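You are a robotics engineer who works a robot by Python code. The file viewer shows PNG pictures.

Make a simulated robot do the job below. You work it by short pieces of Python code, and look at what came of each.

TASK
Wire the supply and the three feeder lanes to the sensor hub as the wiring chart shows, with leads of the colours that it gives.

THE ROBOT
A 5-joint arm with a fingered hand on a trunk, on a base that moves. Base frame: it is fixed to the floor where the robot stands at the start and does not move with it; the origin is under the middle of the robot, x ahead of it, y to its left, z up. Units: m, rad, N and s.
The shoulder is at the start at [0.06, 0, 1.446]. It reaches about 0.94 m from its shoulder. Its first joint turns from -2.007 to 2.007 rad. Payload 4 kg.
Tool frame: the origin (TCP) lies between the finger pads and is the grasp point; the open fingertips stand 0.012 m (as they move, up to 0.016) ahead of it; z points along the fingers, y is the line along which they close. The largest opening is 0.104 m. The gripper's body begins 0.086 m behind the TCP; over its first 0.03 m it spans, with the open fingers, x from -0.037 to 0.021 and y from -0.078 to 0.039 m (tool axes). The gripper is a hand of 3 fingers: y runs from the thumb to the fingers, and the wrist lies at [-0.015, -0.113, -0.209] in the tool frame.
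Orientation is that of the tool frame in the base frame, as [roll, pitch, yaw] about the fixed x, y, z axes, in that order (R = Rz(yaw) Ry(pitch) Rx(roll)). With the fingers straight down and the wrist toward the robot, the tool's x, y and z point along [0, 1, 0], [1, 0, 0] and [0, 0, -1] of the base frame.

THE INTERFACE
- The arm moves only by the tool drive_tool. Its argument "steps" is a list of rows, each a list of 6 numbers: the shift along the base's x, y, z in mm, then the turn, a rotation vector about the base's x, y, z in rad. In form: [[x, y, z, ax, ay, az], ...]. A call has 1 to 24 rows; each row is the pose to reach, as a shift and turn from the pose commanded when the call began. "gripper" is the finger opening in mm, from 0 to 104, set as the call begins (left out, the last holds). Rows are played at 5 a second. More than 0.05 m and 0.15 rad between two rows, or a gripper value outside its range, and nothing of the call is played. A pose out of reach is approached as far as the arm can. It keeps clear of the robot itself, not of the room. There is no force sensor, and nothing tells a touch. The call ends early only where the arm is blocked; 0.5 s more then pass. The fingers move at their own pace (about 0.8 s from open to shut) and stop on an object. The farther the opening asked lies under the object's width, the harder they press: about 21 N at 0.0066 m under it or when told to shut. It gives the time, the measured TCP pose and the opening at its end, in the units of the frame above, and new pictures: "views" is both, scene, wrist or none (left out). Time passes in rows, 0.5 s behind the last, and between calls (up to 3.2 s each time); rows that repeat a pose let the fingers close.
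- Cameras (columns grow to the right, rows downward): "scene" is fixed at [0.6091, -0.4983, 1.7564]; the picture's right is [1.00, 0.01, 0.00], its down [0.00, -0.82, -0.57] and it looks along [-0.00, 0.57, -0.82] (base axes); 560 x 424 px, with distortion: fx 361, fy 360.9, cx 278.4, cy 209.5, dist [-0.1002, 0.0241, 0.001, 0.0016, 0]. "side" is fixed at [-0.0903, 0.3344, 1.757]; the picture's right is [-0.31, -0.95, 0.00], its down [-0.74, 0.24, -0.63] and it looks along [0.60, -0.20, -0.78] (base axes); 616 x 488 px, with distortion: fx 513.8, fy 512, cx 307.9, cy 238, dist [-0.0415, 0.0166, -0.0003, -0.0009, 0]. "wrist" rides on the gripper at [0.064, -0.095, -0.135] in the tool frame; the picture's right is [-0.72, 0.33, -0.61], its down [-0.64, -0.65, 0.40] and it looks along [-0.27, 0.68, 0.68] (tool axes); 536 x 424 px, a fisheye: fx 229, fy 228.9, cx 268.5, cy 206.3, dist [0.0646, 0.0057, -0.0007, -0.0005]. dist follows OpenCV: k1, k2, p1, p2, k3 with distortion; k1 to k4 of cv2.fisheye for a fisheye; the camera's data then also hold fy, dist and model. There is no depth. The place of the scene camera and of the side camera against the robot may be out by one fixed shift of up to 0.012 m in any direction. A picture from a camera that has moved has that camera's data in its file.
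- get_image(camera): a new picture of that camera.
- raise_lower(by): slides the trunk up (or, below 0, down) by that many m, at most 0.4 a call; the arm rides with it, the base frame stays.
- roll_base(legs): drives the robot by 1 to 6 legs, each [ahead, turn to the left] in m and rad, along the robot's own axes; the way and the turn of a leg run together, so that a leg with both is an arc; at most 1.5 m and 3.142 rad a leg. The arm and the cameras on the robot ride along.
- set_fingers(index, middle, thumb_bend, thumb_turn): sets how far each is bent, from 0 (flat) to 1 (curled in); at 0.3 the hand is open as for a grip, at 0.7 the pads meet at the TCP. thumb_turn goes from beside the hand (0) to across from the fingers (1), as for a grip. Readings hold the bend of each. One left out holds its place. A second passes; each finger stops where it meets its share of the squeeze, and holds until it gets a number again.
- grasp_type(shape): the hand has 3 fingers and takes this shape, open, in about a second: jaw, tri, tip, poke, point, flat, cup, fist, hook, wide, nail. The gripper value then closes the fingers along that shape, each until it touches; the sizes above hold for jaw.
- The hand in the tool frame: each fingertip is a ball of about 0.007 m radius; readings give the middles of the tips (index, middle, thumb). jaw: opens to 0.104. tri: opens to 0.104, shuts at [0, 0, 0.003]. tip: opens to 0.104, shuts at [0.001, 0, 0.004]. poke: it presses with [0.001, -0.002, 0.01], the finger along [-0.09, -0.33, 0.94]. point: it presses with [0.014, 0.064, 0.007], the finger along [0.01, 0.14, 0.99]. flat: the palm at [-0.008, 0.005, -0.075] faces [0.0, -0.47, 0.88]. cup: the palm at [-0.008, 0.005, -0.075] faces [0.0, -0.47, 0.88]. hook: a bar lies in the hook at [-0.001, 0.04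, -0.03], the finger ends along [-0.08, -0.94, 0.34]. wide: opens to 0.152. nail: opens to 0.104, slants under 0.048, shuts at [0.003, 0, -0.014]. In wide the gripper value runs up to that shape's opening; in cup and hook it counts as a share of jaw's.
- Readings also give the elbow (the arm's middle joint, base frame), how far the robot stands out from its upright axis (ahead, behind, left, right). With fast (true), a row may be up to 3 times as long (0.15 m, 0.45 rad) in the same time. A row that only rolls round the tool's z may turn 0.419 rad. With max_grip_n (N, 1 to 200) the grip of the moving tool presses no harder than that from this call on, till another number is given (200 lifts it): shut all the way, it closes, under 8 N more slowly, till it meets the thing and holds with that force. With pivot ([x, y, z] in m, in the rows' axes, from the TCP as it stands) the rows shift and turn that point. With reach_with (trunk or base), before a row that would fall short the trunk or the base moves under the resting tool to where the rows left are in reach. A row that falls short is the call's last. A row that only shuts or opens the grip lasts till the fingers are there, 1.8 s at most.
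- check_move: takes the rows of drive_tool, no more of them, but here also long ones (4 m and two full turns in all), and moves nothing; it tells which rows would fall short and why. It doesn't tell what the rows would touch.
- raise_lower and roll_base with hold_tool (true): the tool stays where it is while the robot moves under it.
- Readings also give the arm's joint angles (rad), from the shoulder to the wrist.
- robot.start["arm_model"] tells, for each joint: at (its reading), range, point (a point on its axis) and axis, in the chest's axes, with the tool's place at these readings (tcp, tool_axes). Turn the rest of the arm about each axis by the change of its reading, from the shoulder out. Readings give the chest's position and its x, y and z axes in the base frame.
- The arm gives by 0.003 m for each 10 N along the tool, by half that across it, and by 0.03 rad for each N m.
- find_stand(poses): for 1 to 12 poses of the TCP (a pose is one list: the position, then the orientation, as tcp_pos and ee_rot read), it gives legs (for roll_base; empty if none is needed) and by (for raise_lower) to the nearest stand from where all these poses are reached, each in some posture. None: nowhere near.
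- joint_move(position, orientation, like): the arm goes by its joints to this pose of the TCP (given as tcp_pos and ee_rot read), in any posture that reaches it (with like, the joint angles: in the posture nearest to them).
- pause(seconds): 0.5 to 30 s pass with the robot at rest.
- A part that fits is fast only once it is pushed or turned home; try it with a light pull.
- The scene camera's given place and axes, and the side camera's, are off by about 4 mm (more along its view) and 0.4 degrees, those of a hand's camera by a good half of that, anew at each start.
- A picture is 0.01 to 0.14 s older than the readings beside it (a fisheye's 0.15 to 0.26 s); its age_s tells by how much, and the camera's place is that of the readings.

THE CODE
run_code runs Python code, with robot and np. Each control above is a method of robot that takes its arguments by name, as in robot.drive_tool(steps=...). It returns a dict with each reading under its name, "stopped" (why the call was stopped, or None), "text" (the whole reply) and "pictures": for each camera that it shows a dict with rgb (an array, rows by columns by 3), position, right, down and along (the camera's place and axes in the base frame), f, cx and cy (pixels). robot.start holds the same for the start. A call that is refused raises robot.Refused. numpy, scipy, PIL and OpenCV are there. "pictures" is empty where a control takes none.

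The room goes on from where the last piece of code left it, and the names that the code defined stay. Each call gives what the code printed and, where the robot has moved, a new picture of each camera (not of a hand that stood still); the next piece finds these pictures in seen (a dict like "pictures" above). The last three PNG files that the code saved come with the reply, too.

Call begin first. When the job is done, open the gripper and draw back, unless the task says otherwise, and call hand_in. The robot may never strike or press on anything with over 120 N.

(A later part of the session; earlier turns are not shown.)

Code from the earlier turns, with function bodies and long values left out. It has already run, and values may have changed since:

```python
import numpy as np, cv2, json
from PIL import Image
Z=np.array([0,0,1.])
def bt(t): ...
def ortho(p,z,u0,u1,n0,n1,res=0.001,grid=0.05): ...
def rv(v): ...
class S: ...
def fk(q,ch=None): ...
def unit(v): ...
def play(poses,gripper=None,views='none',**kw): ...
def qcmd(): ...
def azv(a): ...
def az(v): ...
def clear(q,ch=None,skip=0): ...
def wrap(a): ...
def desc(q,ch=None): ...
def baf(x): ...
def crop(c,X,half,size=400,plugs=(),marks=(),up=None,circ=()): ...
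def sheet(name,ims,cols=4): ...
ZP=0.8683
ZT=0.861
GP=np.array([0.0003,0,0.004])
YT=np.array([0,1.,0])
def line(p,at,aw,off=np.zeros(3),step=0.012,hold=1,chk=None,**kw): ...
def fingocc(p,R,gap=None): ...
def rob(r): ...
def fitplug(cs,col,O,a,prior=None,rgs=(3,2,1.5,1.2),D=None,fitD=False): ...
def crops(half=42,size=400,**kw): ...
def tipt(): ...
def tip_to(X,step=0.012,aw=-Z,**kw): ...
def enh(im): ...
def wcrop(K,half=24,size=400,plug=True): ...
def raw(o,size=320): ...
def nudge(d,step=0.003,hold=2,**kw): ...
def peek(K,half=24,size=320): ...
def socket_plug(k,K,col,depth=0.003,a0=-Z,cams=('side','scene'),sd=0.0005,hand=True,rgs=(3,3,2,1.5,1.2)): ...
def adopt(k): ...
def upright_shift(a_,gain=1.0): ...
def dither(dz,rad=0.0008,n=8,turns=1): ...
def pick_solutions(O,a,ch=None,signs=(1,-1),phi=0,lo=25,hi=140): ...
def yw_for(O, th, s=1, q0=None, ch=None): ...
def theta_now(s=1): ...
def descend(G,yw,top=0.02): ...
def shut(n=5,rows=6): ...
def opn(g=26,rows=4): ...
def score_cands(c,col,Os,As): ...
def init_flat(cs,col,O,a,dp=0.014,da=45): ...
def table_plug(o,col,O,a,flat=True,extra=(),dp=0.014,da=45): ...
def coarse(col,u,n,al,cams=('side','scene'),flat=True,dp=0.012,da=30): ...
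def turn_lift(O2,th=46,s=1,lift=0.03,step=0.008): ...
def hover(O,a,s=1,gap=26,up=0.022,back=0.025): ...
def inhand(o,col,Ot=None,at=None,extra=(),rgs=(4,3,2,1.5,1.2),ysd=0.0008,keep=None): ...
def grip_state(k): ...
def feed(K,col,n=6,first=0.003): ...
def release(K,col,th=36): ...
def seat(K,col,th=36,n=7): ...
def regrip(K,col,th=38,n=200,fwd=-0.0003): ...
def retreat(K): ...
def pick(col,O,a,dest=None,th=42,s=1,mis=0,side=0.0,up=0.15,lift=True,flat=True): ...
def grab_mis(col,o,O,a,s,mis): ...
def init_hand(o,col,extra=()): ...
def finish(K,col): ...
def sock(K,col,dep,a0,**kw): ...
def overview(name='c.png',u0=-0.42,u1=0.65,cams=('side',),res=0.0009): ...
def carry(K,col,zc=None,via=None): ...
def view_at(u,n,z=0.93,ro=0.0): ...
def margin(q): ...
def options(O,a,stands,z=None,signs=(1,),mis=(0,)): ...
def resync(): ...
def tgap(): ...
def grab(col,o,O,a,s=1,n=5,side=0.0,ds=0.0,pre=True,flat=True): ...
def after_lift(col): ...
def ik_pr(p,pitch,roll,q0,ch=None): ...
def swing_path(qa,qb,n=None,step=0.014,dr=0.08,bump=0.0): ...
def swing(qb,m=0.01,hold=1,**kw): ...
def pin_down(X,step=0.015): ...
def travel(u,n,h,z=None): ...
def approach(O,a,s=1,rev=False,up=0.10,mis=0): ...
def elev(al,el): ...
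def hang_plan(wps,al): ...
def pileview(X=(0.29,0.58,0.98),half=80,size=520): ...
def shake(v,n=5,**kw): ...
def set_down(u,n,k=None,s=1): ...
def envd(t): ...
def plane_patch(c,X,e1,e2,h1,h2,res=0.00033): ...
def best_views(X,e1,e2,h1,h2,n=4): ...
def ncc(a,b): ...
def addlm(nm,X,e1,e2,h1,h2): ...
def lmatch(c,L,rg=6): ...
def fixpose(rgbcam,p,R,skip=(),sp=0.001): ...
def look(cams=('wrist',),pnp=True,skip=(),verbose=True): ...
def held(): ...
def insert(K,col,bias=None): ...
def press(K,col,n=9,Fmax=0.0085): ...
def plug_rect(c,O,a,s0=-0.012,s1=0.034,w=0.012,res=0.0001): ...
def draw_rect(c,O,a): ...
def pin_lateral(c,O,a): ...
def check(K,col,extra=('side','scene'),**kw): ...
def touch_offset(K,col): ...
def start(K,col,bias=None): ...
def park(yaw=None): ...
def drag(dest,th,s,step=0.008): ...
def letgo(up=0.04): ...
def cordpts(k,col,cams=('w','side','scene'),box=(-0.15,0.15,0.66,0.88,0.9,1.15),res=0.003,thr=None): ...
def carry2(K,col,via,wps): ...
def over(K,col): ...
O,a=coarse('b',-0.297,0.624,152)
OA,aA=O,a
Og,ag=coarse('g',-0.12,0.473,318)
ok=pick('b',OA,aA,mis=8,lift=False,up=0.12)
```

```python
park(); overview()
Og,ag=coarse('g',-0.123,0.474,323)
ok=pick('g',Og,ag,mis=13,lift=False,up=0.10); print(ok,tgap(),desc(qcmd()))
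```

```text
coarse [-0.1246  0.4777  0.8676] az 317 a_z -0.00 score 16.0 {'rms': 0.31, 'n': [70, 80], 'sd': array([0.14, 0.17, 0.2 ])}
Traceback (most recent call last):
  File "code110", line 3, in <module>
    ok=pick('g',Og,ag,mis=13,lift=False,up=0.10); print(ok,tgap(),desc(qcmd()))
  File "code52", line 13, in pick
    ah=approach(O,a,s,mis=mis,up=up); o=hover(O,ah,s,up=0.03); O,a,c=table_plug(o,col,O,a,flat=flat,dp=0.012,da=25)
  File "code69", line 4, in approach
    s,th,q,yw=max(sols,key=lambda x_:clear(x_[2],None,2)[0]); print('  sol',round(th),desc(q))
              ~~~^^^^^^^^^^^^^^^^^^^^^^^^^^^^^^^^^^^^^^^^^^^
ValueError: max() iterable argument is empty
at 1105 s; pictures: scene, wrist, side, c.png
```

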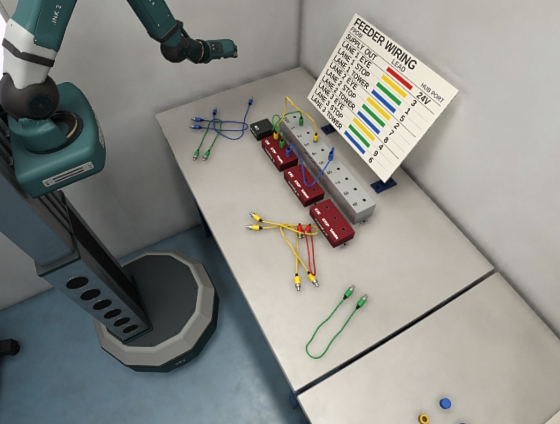

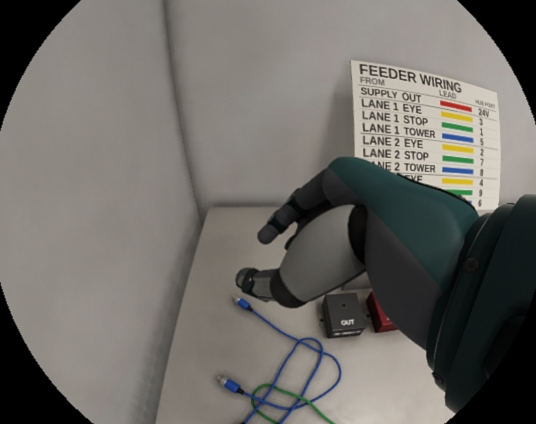

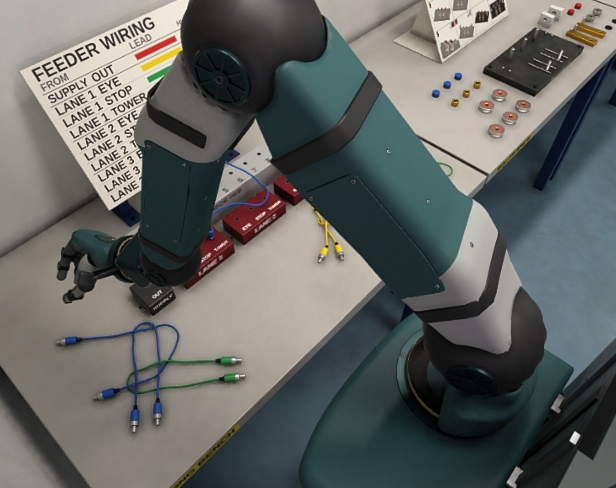

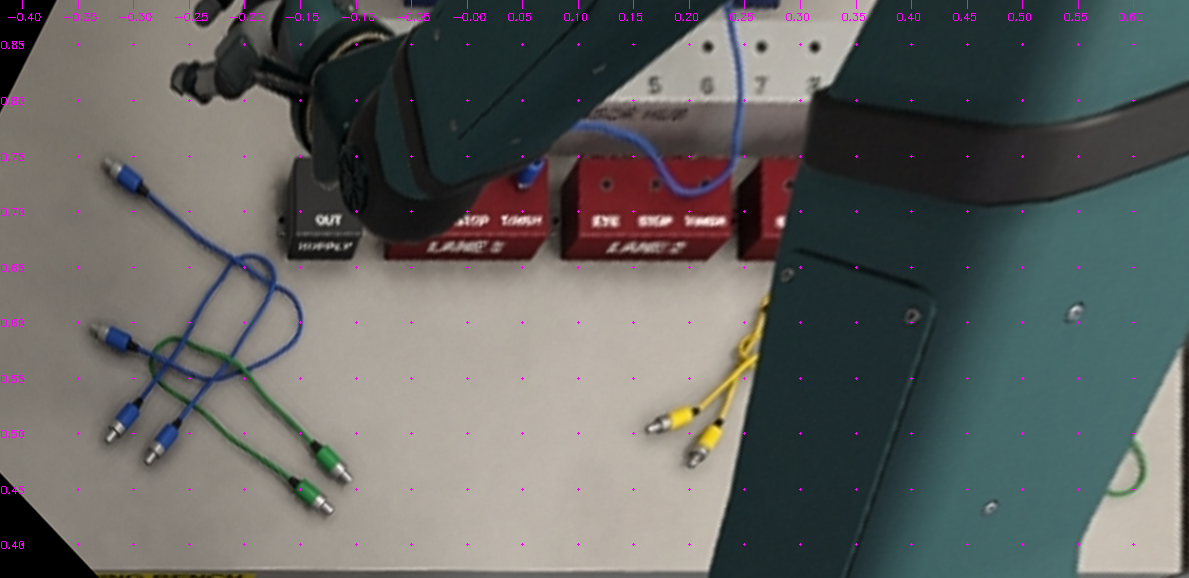

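```python
ok=pick('g',Og,ag,s=-1,mis=10,lift=False,up=0.10); print(ok,tgap(),desc(qcmd()))
if ok:
    G,a2,yw=drag((-0.088,0.525),95,-1); print(az(a2))
    letgo(0.04); o=look(); Og,ag,c=table_plug(o,'g',np.r_[G[:2],ZP],a2)
    sheet('b.png',[crop(c,Og,90,500,[(Og,ag)])])
    for m in (0,10):
        for s,th,q,yw in pick_solutions(Og,rv(Z*np.radians(m))@ag,lo=36,hi=142): print(m,s,round(th),'%.2f'%margin(q),desc(q))
```

```text
sol 129 q=[-0.1   1.37  2.32 -1.45  0.93] psi=97 zaz=147 yaz=57 clr=(0.0107, 'table', 5)
Traceback (most recent call last):
  File "code111", line 1, in <module>
    ok=pick('g',Og,ag,s=-1,mis=10,lift=False,up=0.10); print(ok,tgap(),desc(qcmd()))
  File "code52", line 13, in pick
    ah=approach(O,a,s,mis=mis,up=up); o=hover(O,ah,s,up=0.03); O,a,c=table_plug(o,col,O,a,flat=flat,dp=0.012,da=25)
  File "code69", line 5, in approach
    qm,e=ik(O+Z*up-ah*0.02*s,YT,yw,q,None,GP); assert e<1e-3,e
                                                      ^^^^^^
AssertionError: 0.011120658997121764
at 1105 s; pictures: none, as the robot has not moved
```

```python
ok=pick('g',Og,ag,s=-1,mis=10,lift=False,up=0.055); print(ok,tgap(),desc(qcmd()))
if ok:
    G,a2,yw=drag((-0.088,0.525),95,-1); print(az(a2))
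    letgo(0.04); o=look(); Og,ag,c=table_plug(o,'g',np.r_[G[:2],ZP],a2)
    sheet('b.png',[crop(c,Og,90,500,[(Og,ag)])])
    for m in (0,10):
        for s,th,q,yw in pick_solutions(Og,rv(Z*np.radians(m))@ag,lo=36,hi=142): print(m,s,round(th),'%.2f'%margin(q),desc(q))
```

```text
sol 129 q=[-0.1   1.37  2.32 -1.45  0.93] psi=97 zaz=147 yaz=57 clr=(0.0107, 'table', 5)
pnp 4 bad [] true-cmd [ 0.1 -1.   0.3]
plug [-0.1252  0.4772  0.8683] az 315.0 a_z -0.001 score 12.4 {'rms': 0.22, 'n': [59], 'sd': array([0.11, 0.11, 0.1 ])}
shut gap 0.0108
True 0.011500000000000002 q=[-0.1   1.42  2.3  -1.53  1.  ] psi=97 zaz=145 yaz=55 clr=(0.0095, 'table', 5)
-2.5330946816276203
pnp 5 bad ['fS'] true-cmd [-0.3 -0.8 -0.6]
plug [-0.0904  0.5217  0.8683] az 346.9 a_z 0.000 score 9.8 {'rms': 0.24, 'n': [41], 'sd': array([0.11, 0.18, 0.1 ])}
0 1 69 0.42 q=[-0.18  1.35  1.27  1.25 -2.58] psi=102 zaz=-13 yaz=-103 clr=(0.0178, 'table', 2)
0 -1 103 0.33 q=[-0.03  1.13  2.24 -0.9   0.36] psi=93 zaz=167 yaz=77 clr=(0.0187, 'table', 2)
10 1 79 0.17 q=[-0.16  1.29  1.38  1.14 -2.83] psi=101 zaz=-3 yaz=-93 clr=(0.0188, 'table', 2)
10 -1 96 0.34 q=[-0.05  1.11  2.22 -0.84  0.16] psi=94 zaz=177 yaz=87 clr=(0.0192, 'table', 2)
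at 1122 s; pictures: scene, wrist, side, a.png, b.png
```

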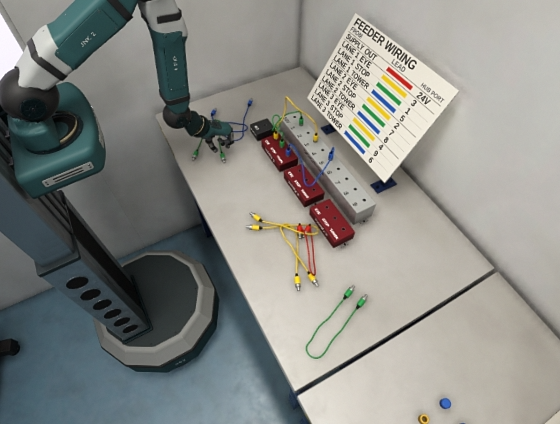

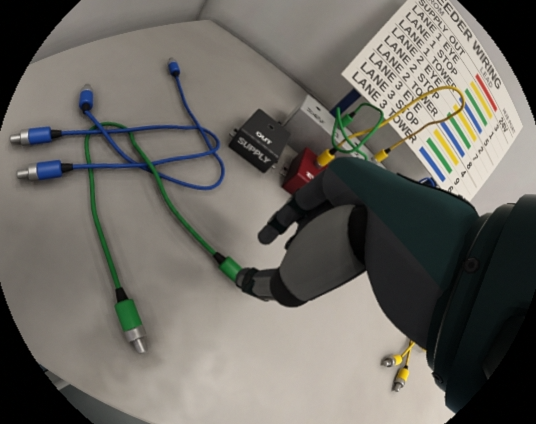

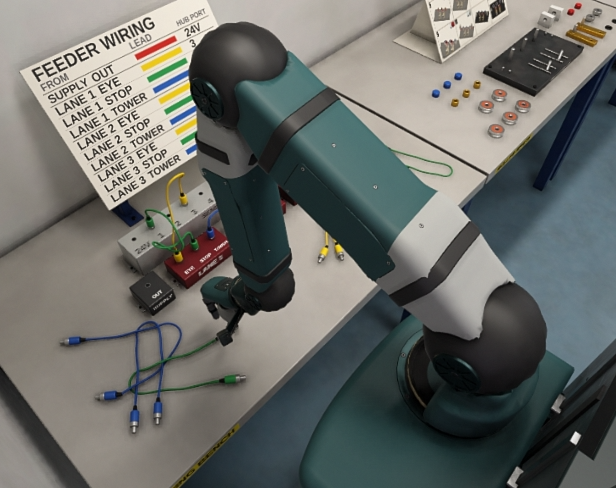

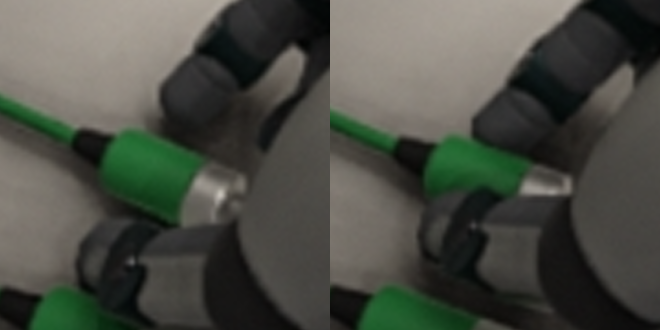

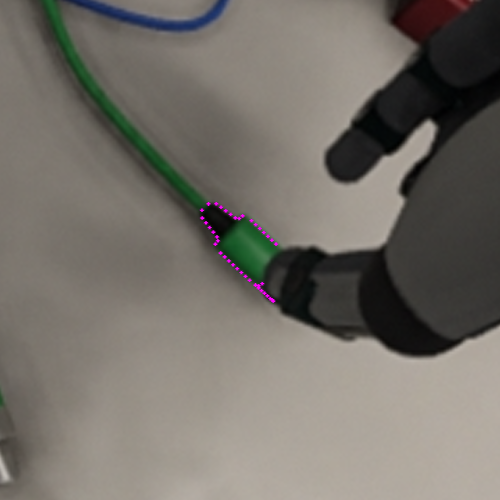

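```python
ok=pick('g',Og,ag,s=1,lift=False,up=0.07); print(ok,tgap(),desc(qcmd()))
if ok:
    drag((-0.092,0.515),84,1)
    turn_lift(bt([-0.105,0.495,0]),50,1,lift=0.025); held(); after_lift('g'); sheet('a.png',S.ims,5)
    print(desc(qcmd()))
```

```text
sol 69 q=[-0.18  1.35  1.27  1.25 -2.58] psi=102 zaz=-13 yaz=-103 clr=(0.0178, 'table', 2)
plug [-0.0902  0.5239  0.8683] az 349.7 a_z -0.001 score 13.1 {'rms': 0.33, 'n': [70], 'sd': array([0.09, 0.1 , 0.1 ])}
plug [-0.0899  0.5237  0.8683] az 351.9 a_z -0.001 score 10.6 {'rms': 0.32, 'n': [51], 'sd': array([0.12, 0.1 , 0.1 ])}
   off along 0.8 side 0.5 yaw 2
shut gap 0.009
True 0.010199999999999999 q=[-0.18  1.34  1.29  1.22 -2.65] psi=102 zaz=-10 yaz=-100 clr=(0.016, 'table', 2)
lifted gap 0.0097 theta 50
inhand O [-0.1 -0.9  6.3] th 54.6 ay 2.0 tip [22.3  0.1 22.1] fwd 2.7 gap 0.0097 {'rms': 0.27, 'n': [53, 61, 61], 'sd': array([0.11, 0.1 , 0.18])}
q=[-0.25  1.43  1.13  1.49 -2.19] psi=106 zaz=-25 yaz=-115 clr=(0.0363, 'table', 5)
at 1146 s; pictures: scene, wrist, side, a.png
```

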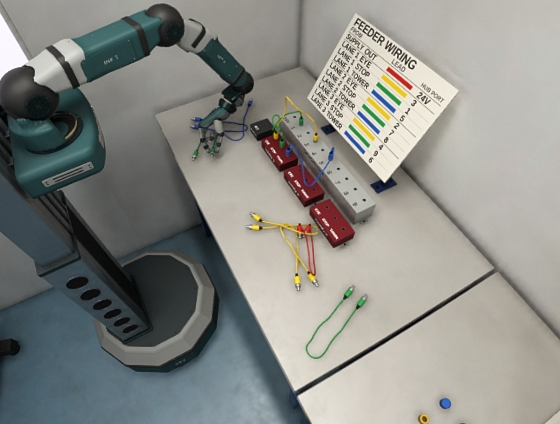

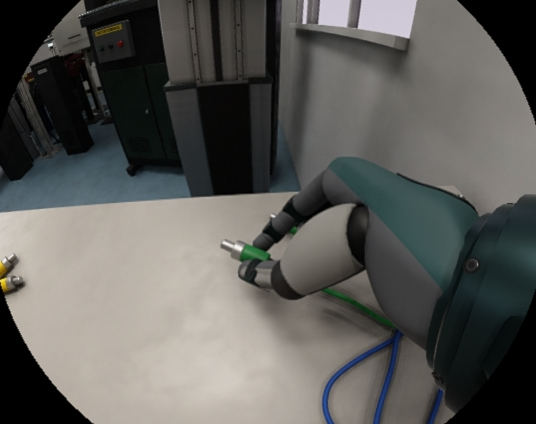

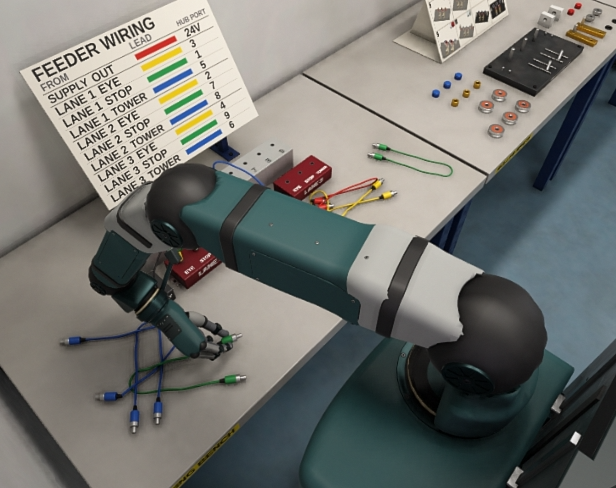

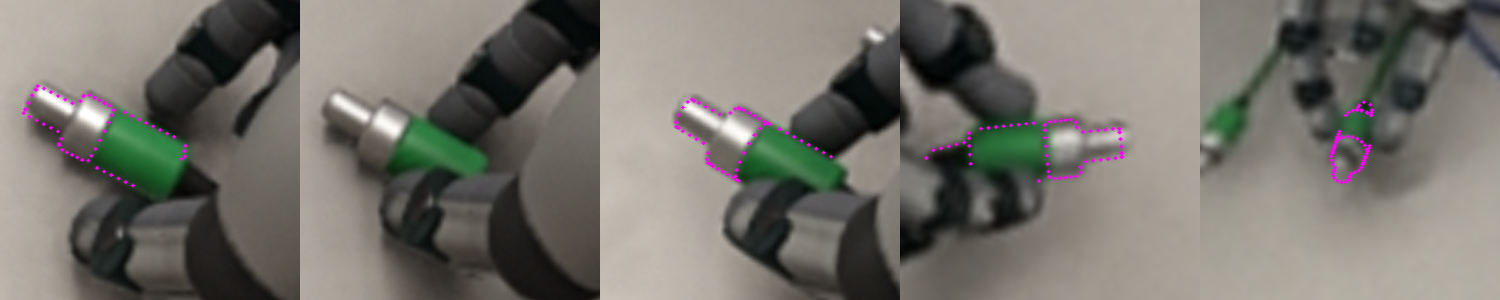

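```python
yw=unit(np.r_[S.Rc[:2,1],0]); G=S.G.copy(); G[:2]=bt([-0.105,0.495,0])[:2]; G[2]-=0.0018; S.G=G
line(G+Z*0.008,YT,yw,GP,0.008,hold=0); line(G,YT,yw,GP,0.004,hold=1)
drag((-0.097,0.505),85,1)
turn_lift(bt([-0.105,0.495,0]),50,1,lift=0.025); held(); S.ims=[]; after_lift('g'); sheet('a.png',S.ims,5)
```

```text
lifted gap 0.0088 theta 50
inhand O [ 0.4 -0.9  6. ] th 57.3 ay -1.6 tip [23.5 -1.6 20.9] fwd 2.3 gap 0.0088 {'rms': 0.29, 'n': [48, 58, 57], 'sd': array([0.12, 0.12, 0.2 ])}
at 1158 s; pictures: scene, wrist, side, a.png
```

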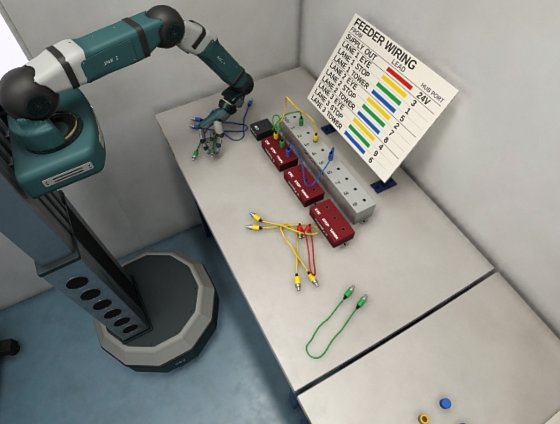

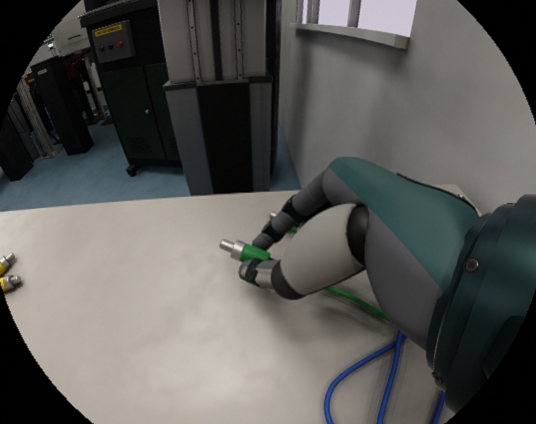

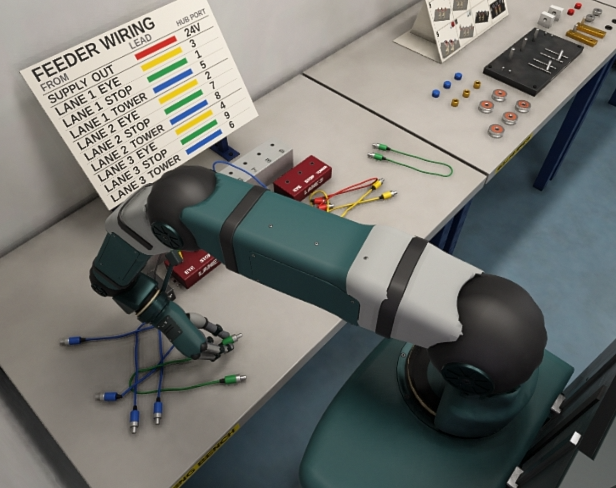

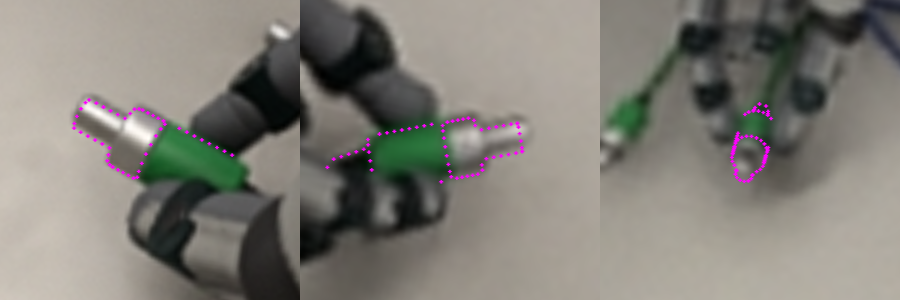

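```python
def arc(wps,qb,step=0.011,m=0.008,go=True,hold=1):
    # wps: [(u,n,z,t)], t = share of the change in pitch and roll
    qa=qcmd(); A=np.array([qa[1:4].sum(),qa[4]]);B=np.array([qb[1:4].sum(),qb[4]]); pa=S.pc.copy(); ta=0; q=qa; qs=[]
    for w in wps:
        pb=bt(w[:3]); tb_=w[3]; n=int(np.ceil(max(np.linalg.norm(pb-pa)/step,np.linalg.norm(B-A)*abs(tb_-ta)/0.08,1)))
        for i in range(1,n+1):
            f=i/n; v=A+(B-A)*(ta+(tb_-ta)*f); q,e=ik_pr(pa+(pb-pa)*f,v[0],v[1],q); assert e<5e-4,('arc',w,i,e,q); qs.append(q)
        pa,ta=pb,tb_
    c=min(clear(q,None,2) for q in qs); print('arc',len(qs),c,'margin %.2f'%min(margin(q) for q in qs)); assert c[0]>m
    if go: ps=[fk(q)[:2] for q in qs]; play(ps+[ps[-1]]*hold)
Gd=bt([-0.355,0.655,ZP+0.0008])
sols=pick_solutions(Gd,azv(166),signs=(1,),lo=30,hi=100); print([(round(s_[1]),desc(s_[2])) for s_ in sols]); qd=sols[0][2]; ywd=sols[0][3]
arc([(-0.15,0.49,0.94,0.12),(-0.23,0.49,0.965,0.42),(-0.31,0.53,0.965,0.72),(-0.35,0.60,0.945,0.92),(-0.355,0.65,0.90,1.0)],qd)
held(); Image.fromarray(np.hstack(pileview((-0.26,0.60,0.88),70,600))).save('a.png')
```

```text
[(49, "q=[-0.44  1.32  1.64 -0.74  0.96] psi=117 zaz=166 yaz=76 clr=(0.0114, 'table', 5)")]
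arc 51 (0.0395, 'table', 5) margin 0.57
at 1170 s; pictures: scene, wrist, side, a.png
```

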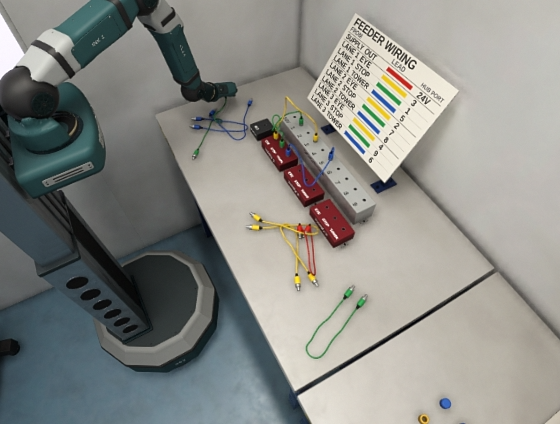

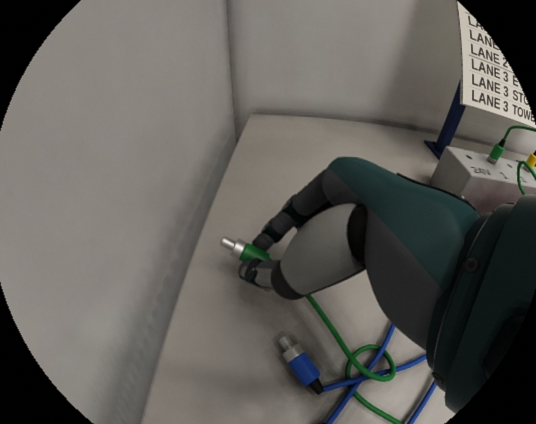

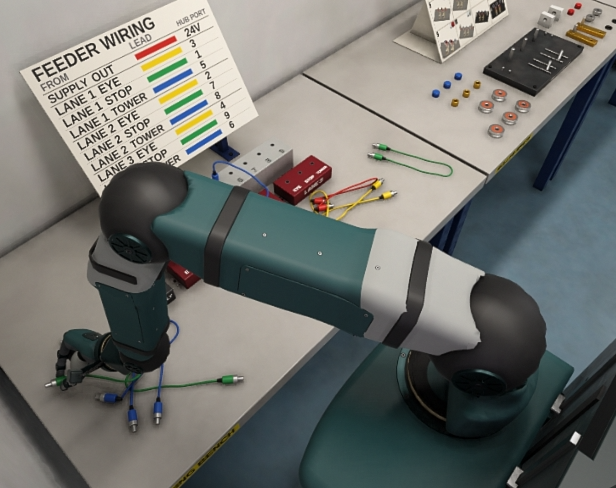

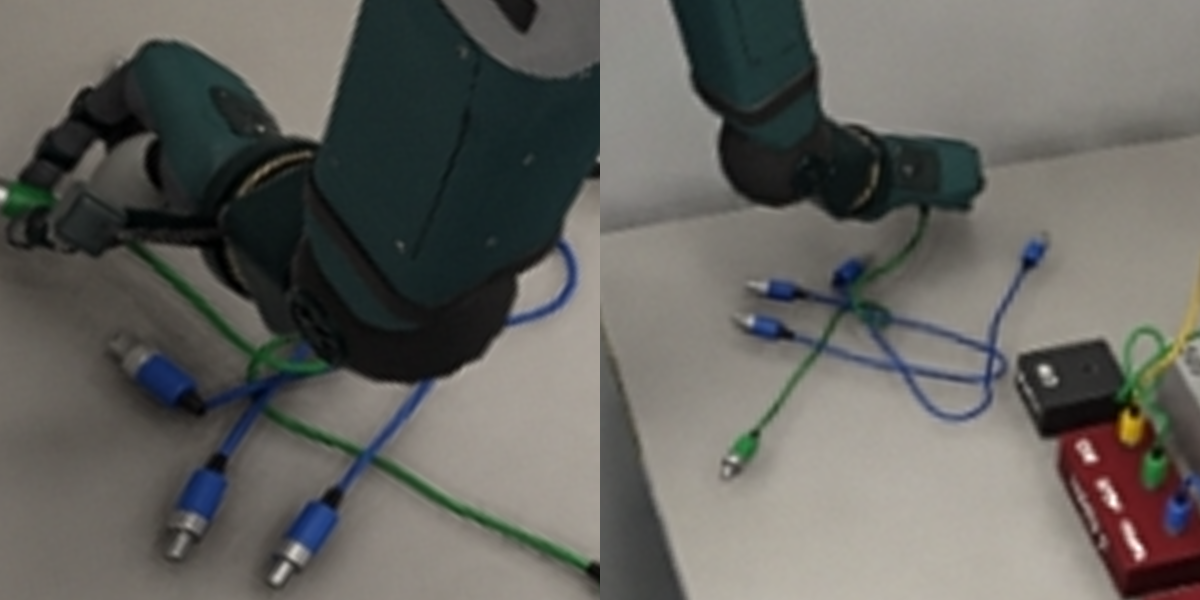

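```python
line(bt([-0.345,0.70,0.905]),YT,ywd,GP,0.008,hold=2); held()
o=look(('wrist','side','scene'),verbose=False)
Image.fromarray(np.hstack([ortho(o[c],ZT+0.006,-0.36,-0.16,0.48,0.72,0.0004) for c in ('w','side','scene')])).save('a.png')
```

```text
at 1173 s; pictures: scene, wrist, side, a.png
```

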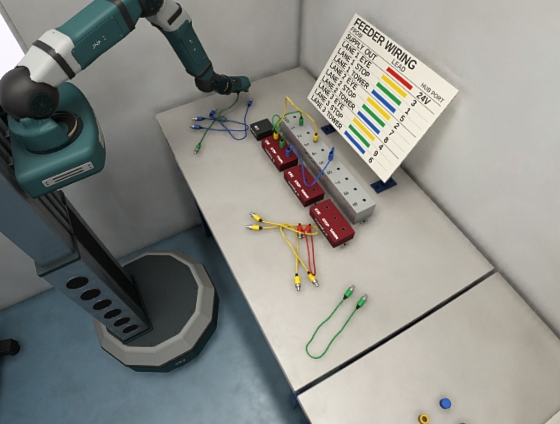

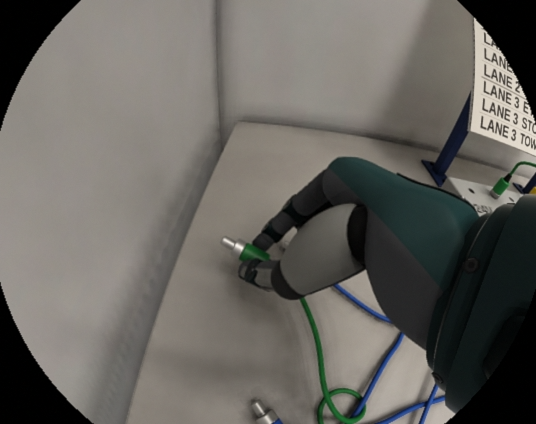

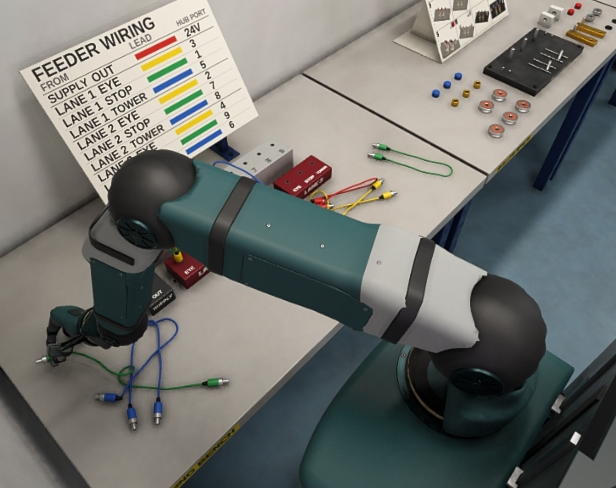

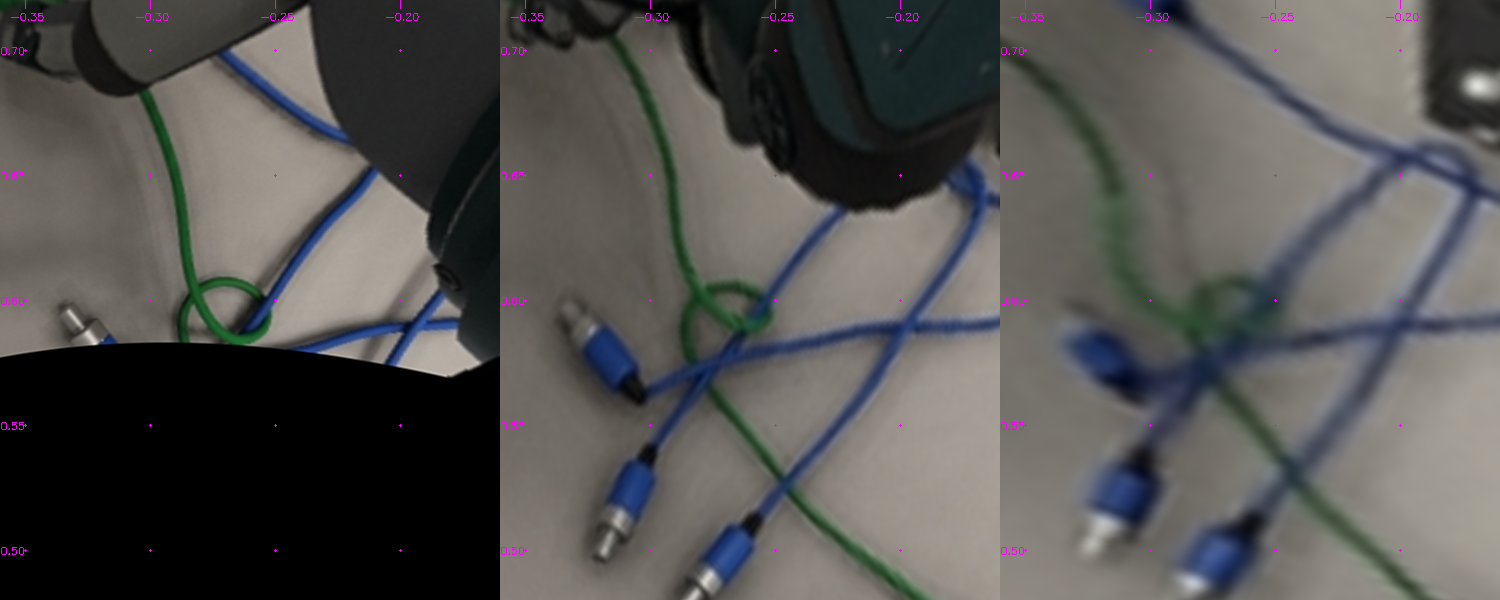

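```python
G=bt([-0.352,0.682,ZP+0.0008]); yw,a2,q=yw_for(G,64,1); print(az(a2),desc(q))
line(G+Z*0.012,YT,yw,GP,0.008,hold=0); line(G,YT,yw,GP,0.004,hold=1); S.G=G; held()
letgo(0.05)
o=view_at(-0.24,0.66,0.97)
Image.fromarray(ortho(o['w'],ZT+0.004,-0.42,-0.08,0.42,0.80,0.0005)).save('a.png')
park(); overview()
```

```text
175.6655520350224 q=[-0.42  1.29  1.5  -0.42  0.68] psi=116 zaz=176 yaz=86 clr=(0.0177, 'table', 2)
at 1184 s; pictures: scene, wrist, side, a.png, c.png
```

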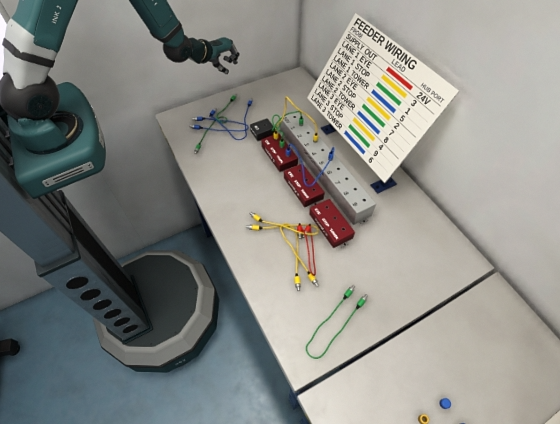

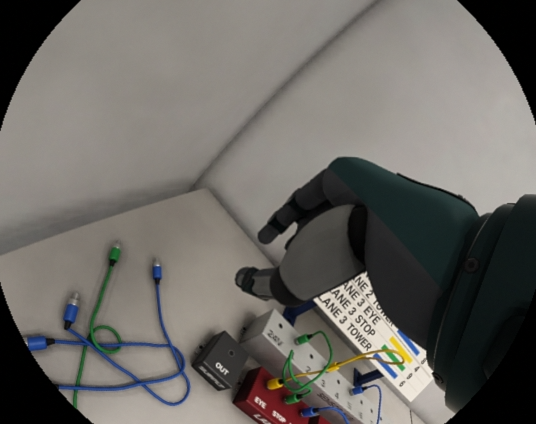

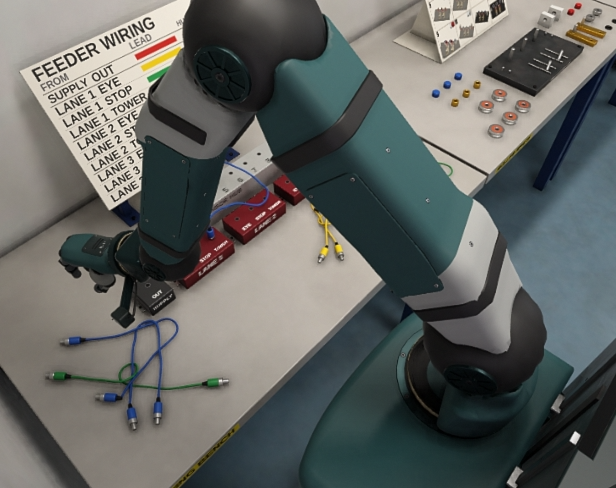

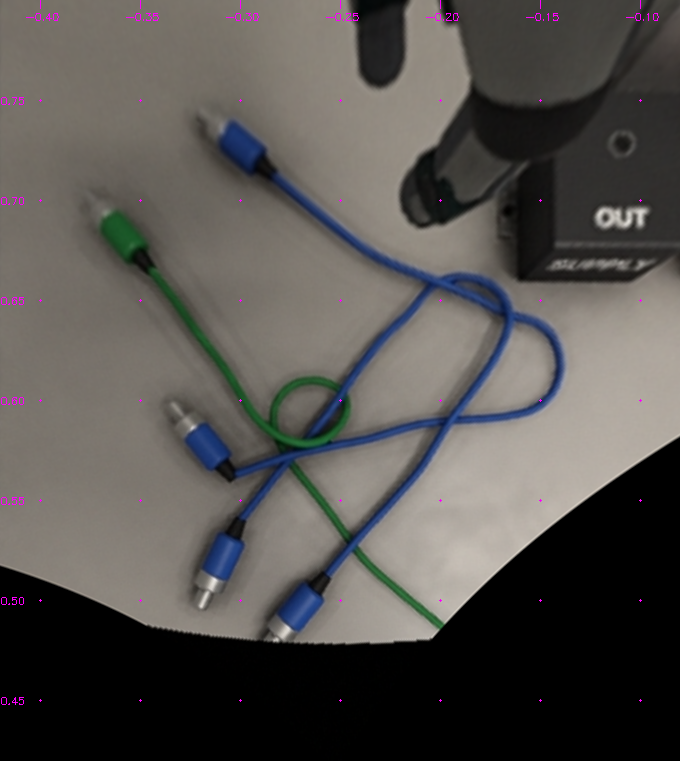

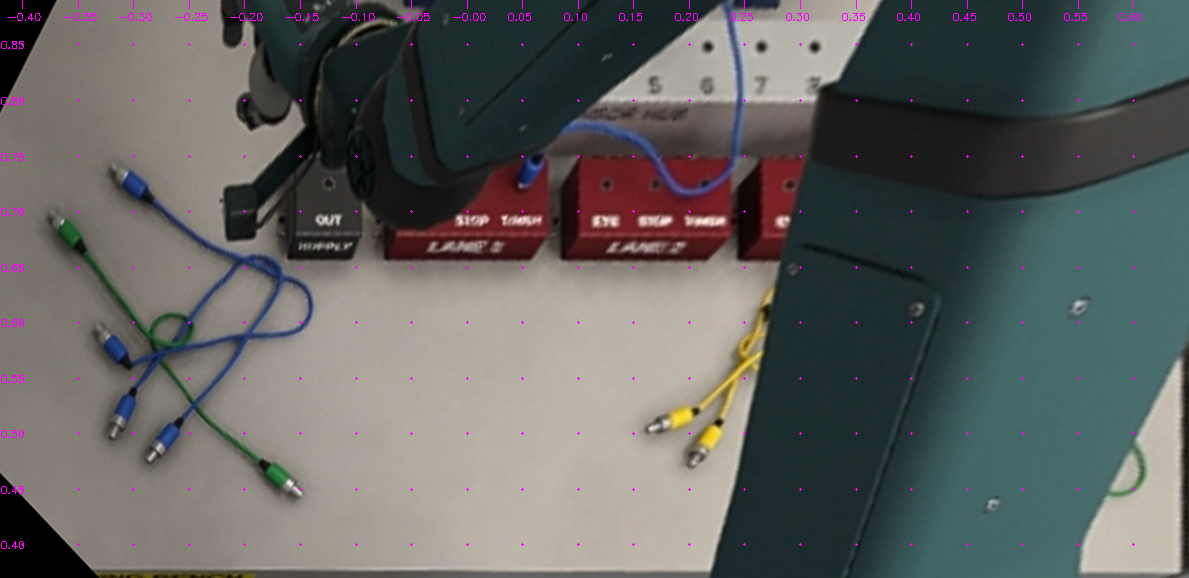

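```python
def grab_mis(col,o,O,a,s,mis):
    ah=rv(Z*np.radians(mis))@unit([a[0],a[1],0]); yw=unit(np.cross(ah,Z))*s; e=o['p']-S.pc; G=O-e+unit([a[0],a[1],0])*(0.0012 if abs(mis)>20 else 0); G[2]=ZP+0.0008-e[2]
    opn(29 if abs(mis)<16 else 29+(abs(mis)-15)*0.45,2); descend(G+Z*0.001,yw,0.016); k=look(pnp=False); S.ims=[crop(k['w'],k['p'],45,300)]
    line(G-Z*0.001,YT,yw,GP,0.005,hold=1); g=shut(5,8 if abs(mis)<16 else 11); line(G-Z*0.0025,YT,yw,GP,0.005,hold=1)
    S.G=G; k=look(pnp=False); S.ims.append(crop(k['w'],k['p'],45,300)); return 0.0055<tgap()<0.0145
O,a=coarse('b',-0.302,0.727,140)
mis=round(wrap(160-az(a))); print(mis)
ok=pick('b',O,a,mis=mis,lift=False,up=0.12); print(ok,tgap())
if ok:
    turn_lift(bt([-0.305,0.72,0]),95,1,lift=0.025); held(); after_lift('b'); sheet('a.png',S.ims,5); print(desc(qcmd()))
```

```text
coarse [-0.2981  0.7228  0.8683] az 137 a_z 0.00 score 17.0 {'rms': 0.22, 'n': [66, 72], 'sd': array([0.16, 0.21, 0.21])}
23
  sol 51 q=[-0.32  1.35  1.5  -0.61  0.94] psi=110 zaz=160 yaz=70 clr=(0.0114, 'table', 5)
pnp 3 bad [] true-cmd [-0.7  0.6 -0.9]
plug [-0.2985  0.7234  0.8683] az 138.6 a_z -0.000 score 12.4 {'rms': 0.18, 'n': [60], 'sd': array([0.1 , 0.12, 0.1 ])}
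shut gap 0.0056
True 0.0095
lifted gap 0.0048 theta 95
pnp 1 bad [] true-cmd [-0.4  0.8 -0. ]
inhand O [ 2.4 -1.7  4.1] th 88.0 ay 6.8 tip [29.6  1.5  5. ] fwd 0.0 gap 0.0048 {'rms': 0.31, 'n': [38, 0, 27], 'sd': array([0.38, 0.21, 0.53])}
q=[-0.37  1.23  1.37 -0.11 -0.14] psi=113 zaz=30 yaz=120 clr=(0.0459, 'table', 2)
at 1206 s; pictures: scene, wrist, side, a.png
```

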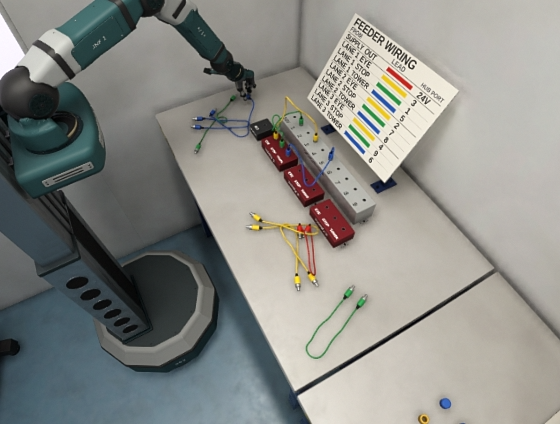

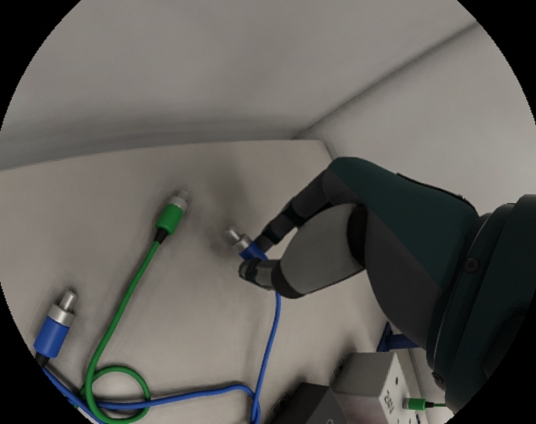

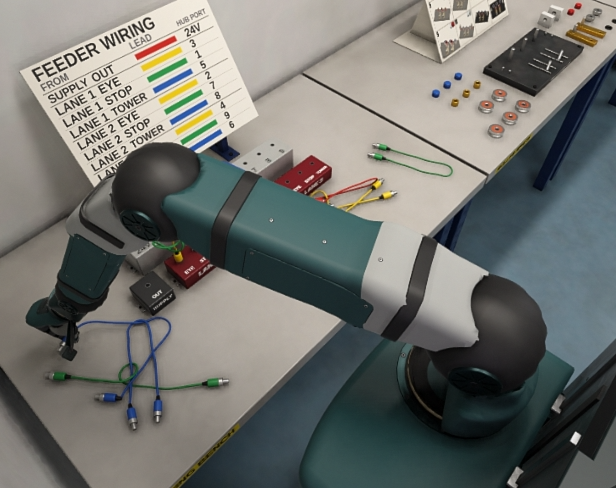

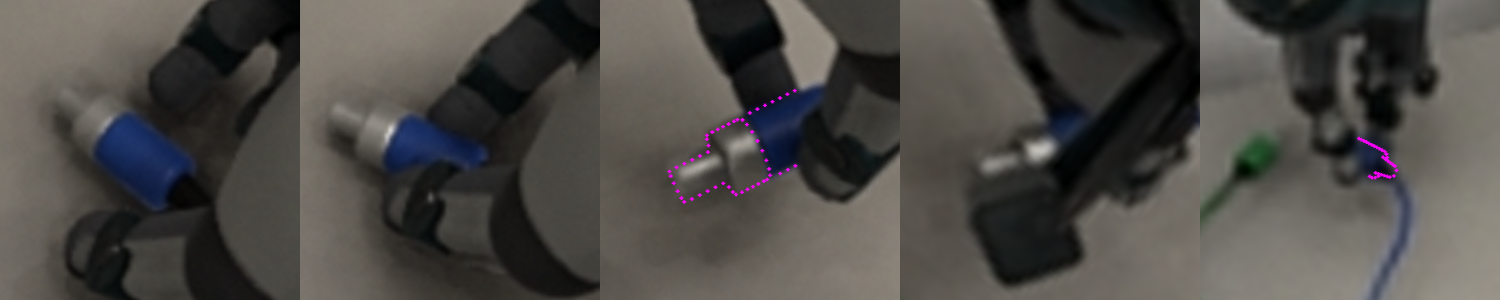

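```python
play([(S.pc,S.Rc)]*2,gripper=0,max_grip_n=10); held()
qs=hang_plan([(-0.35,0.79,0.95,10),(-0.30,0.72,1.10,45),(-0.21,0.60,1.22,75),(-0.16,0.56,1.30,85),(0.02,0.56,1.30,85)],200)
swing(qs[0],step=0.008,dr=0.07); held()
o=look(('wrist','side','scene'),verbose=False)
Image.fromarray(np.hstack([ortho(o[c],ZT+0.006,-0.36,-0.12,0.48,0.76,0.0004) for c in ('side','scene')])).save('a.png')
```

```text
(-0.35, 0.79, 0.95, 10) e 0.0000 margin 0.56 q=[-0.38  1.69  1.05 -1.44  0.08] psi=113 zaz=116 yaz=103 clr=(0.017, 'table', 13)
(-0.3, 0.72, 1.1, 45) e 0.0000 margin 0.46 q=[-0.32  1.12  1.85 -1.54  0.71] psi=110 zaz=135 yaz=65 clr=(0.147, 'wall', 14)
(-0.21, 0.6, 1.22, 75) e 0.0000 margin 0.11 q=[-0.23  0.74  2.45 -1.75  1.24] psi=105 zaz=140 yaz=52 clr=(0.2314, 'wall', 3)
(-0.16, 0.56, 1.3, 85) e 0.0345 margin 0.00 q=[-0.15  0.56  2.57 -1.76  1.43] psi=100 zaz=137 yaz=46 clr=(0.2712, 'wall', 3)
(0.02, 0.56, 1.3, 85) e 0.0401 margin 0.00 q=[ 0.25  0.63  2.57 -1.89  1.44] psi=77 zaz=115 yaz=22 clr=(0.3069, 'table', 13)
at 1212 s; pictures: scene, wrist, side, a.png
```

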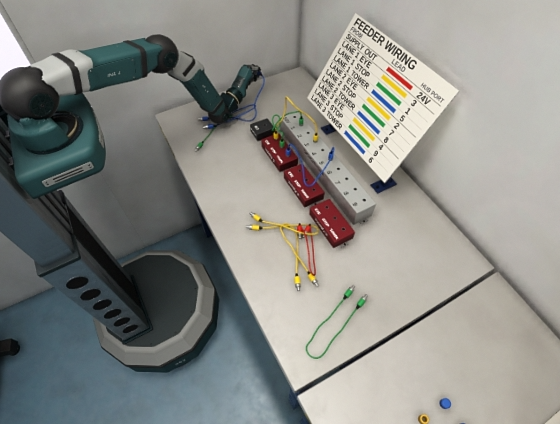

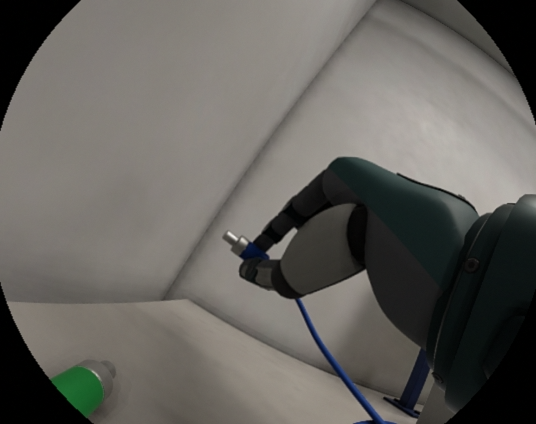

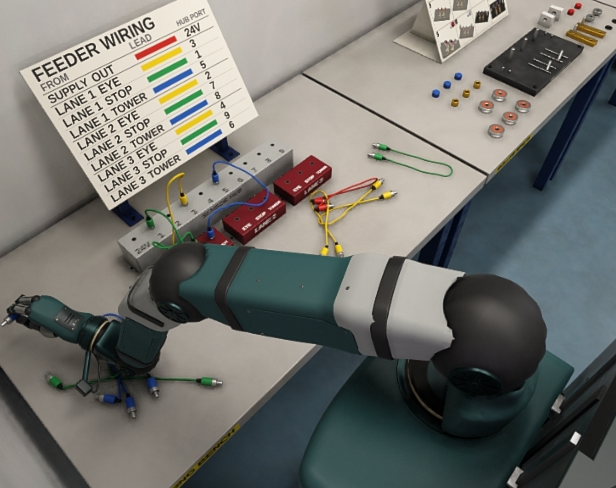

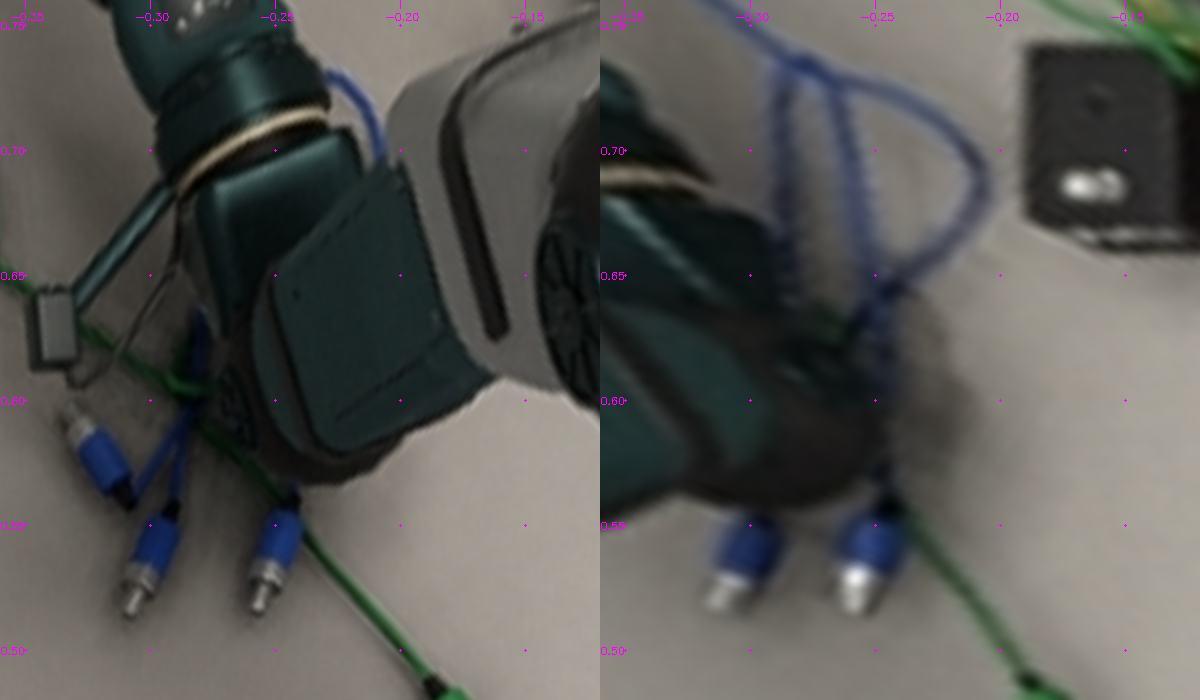

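```python
q=qcmd(); q2,e=ik_pr(bt([-0.34,0.775,0.975]),q[1:4].sum()+0.75,0.15,q); print(e,desc(q2))
swing(q2,step=0.008,dr=0.06); held()
o=look(('wrist','side','scene'),verbose=False)
Image.fromarray(np.hstack([ortho(o[c],ZT+0.006,-0.38,-0.14,0.48,0.80,0.0005) for c in ('w','side','scene')])).save('a.png')
```

```text
5.703490687181727e-13 q=[-0.37  1.19  1.46 -0.59  0.15] psi=113 zaz=125 yaz=105 clr=(0.0823, 'wall', 14)
at 1217 s; pictures: scene, wrist, side, a.png
```

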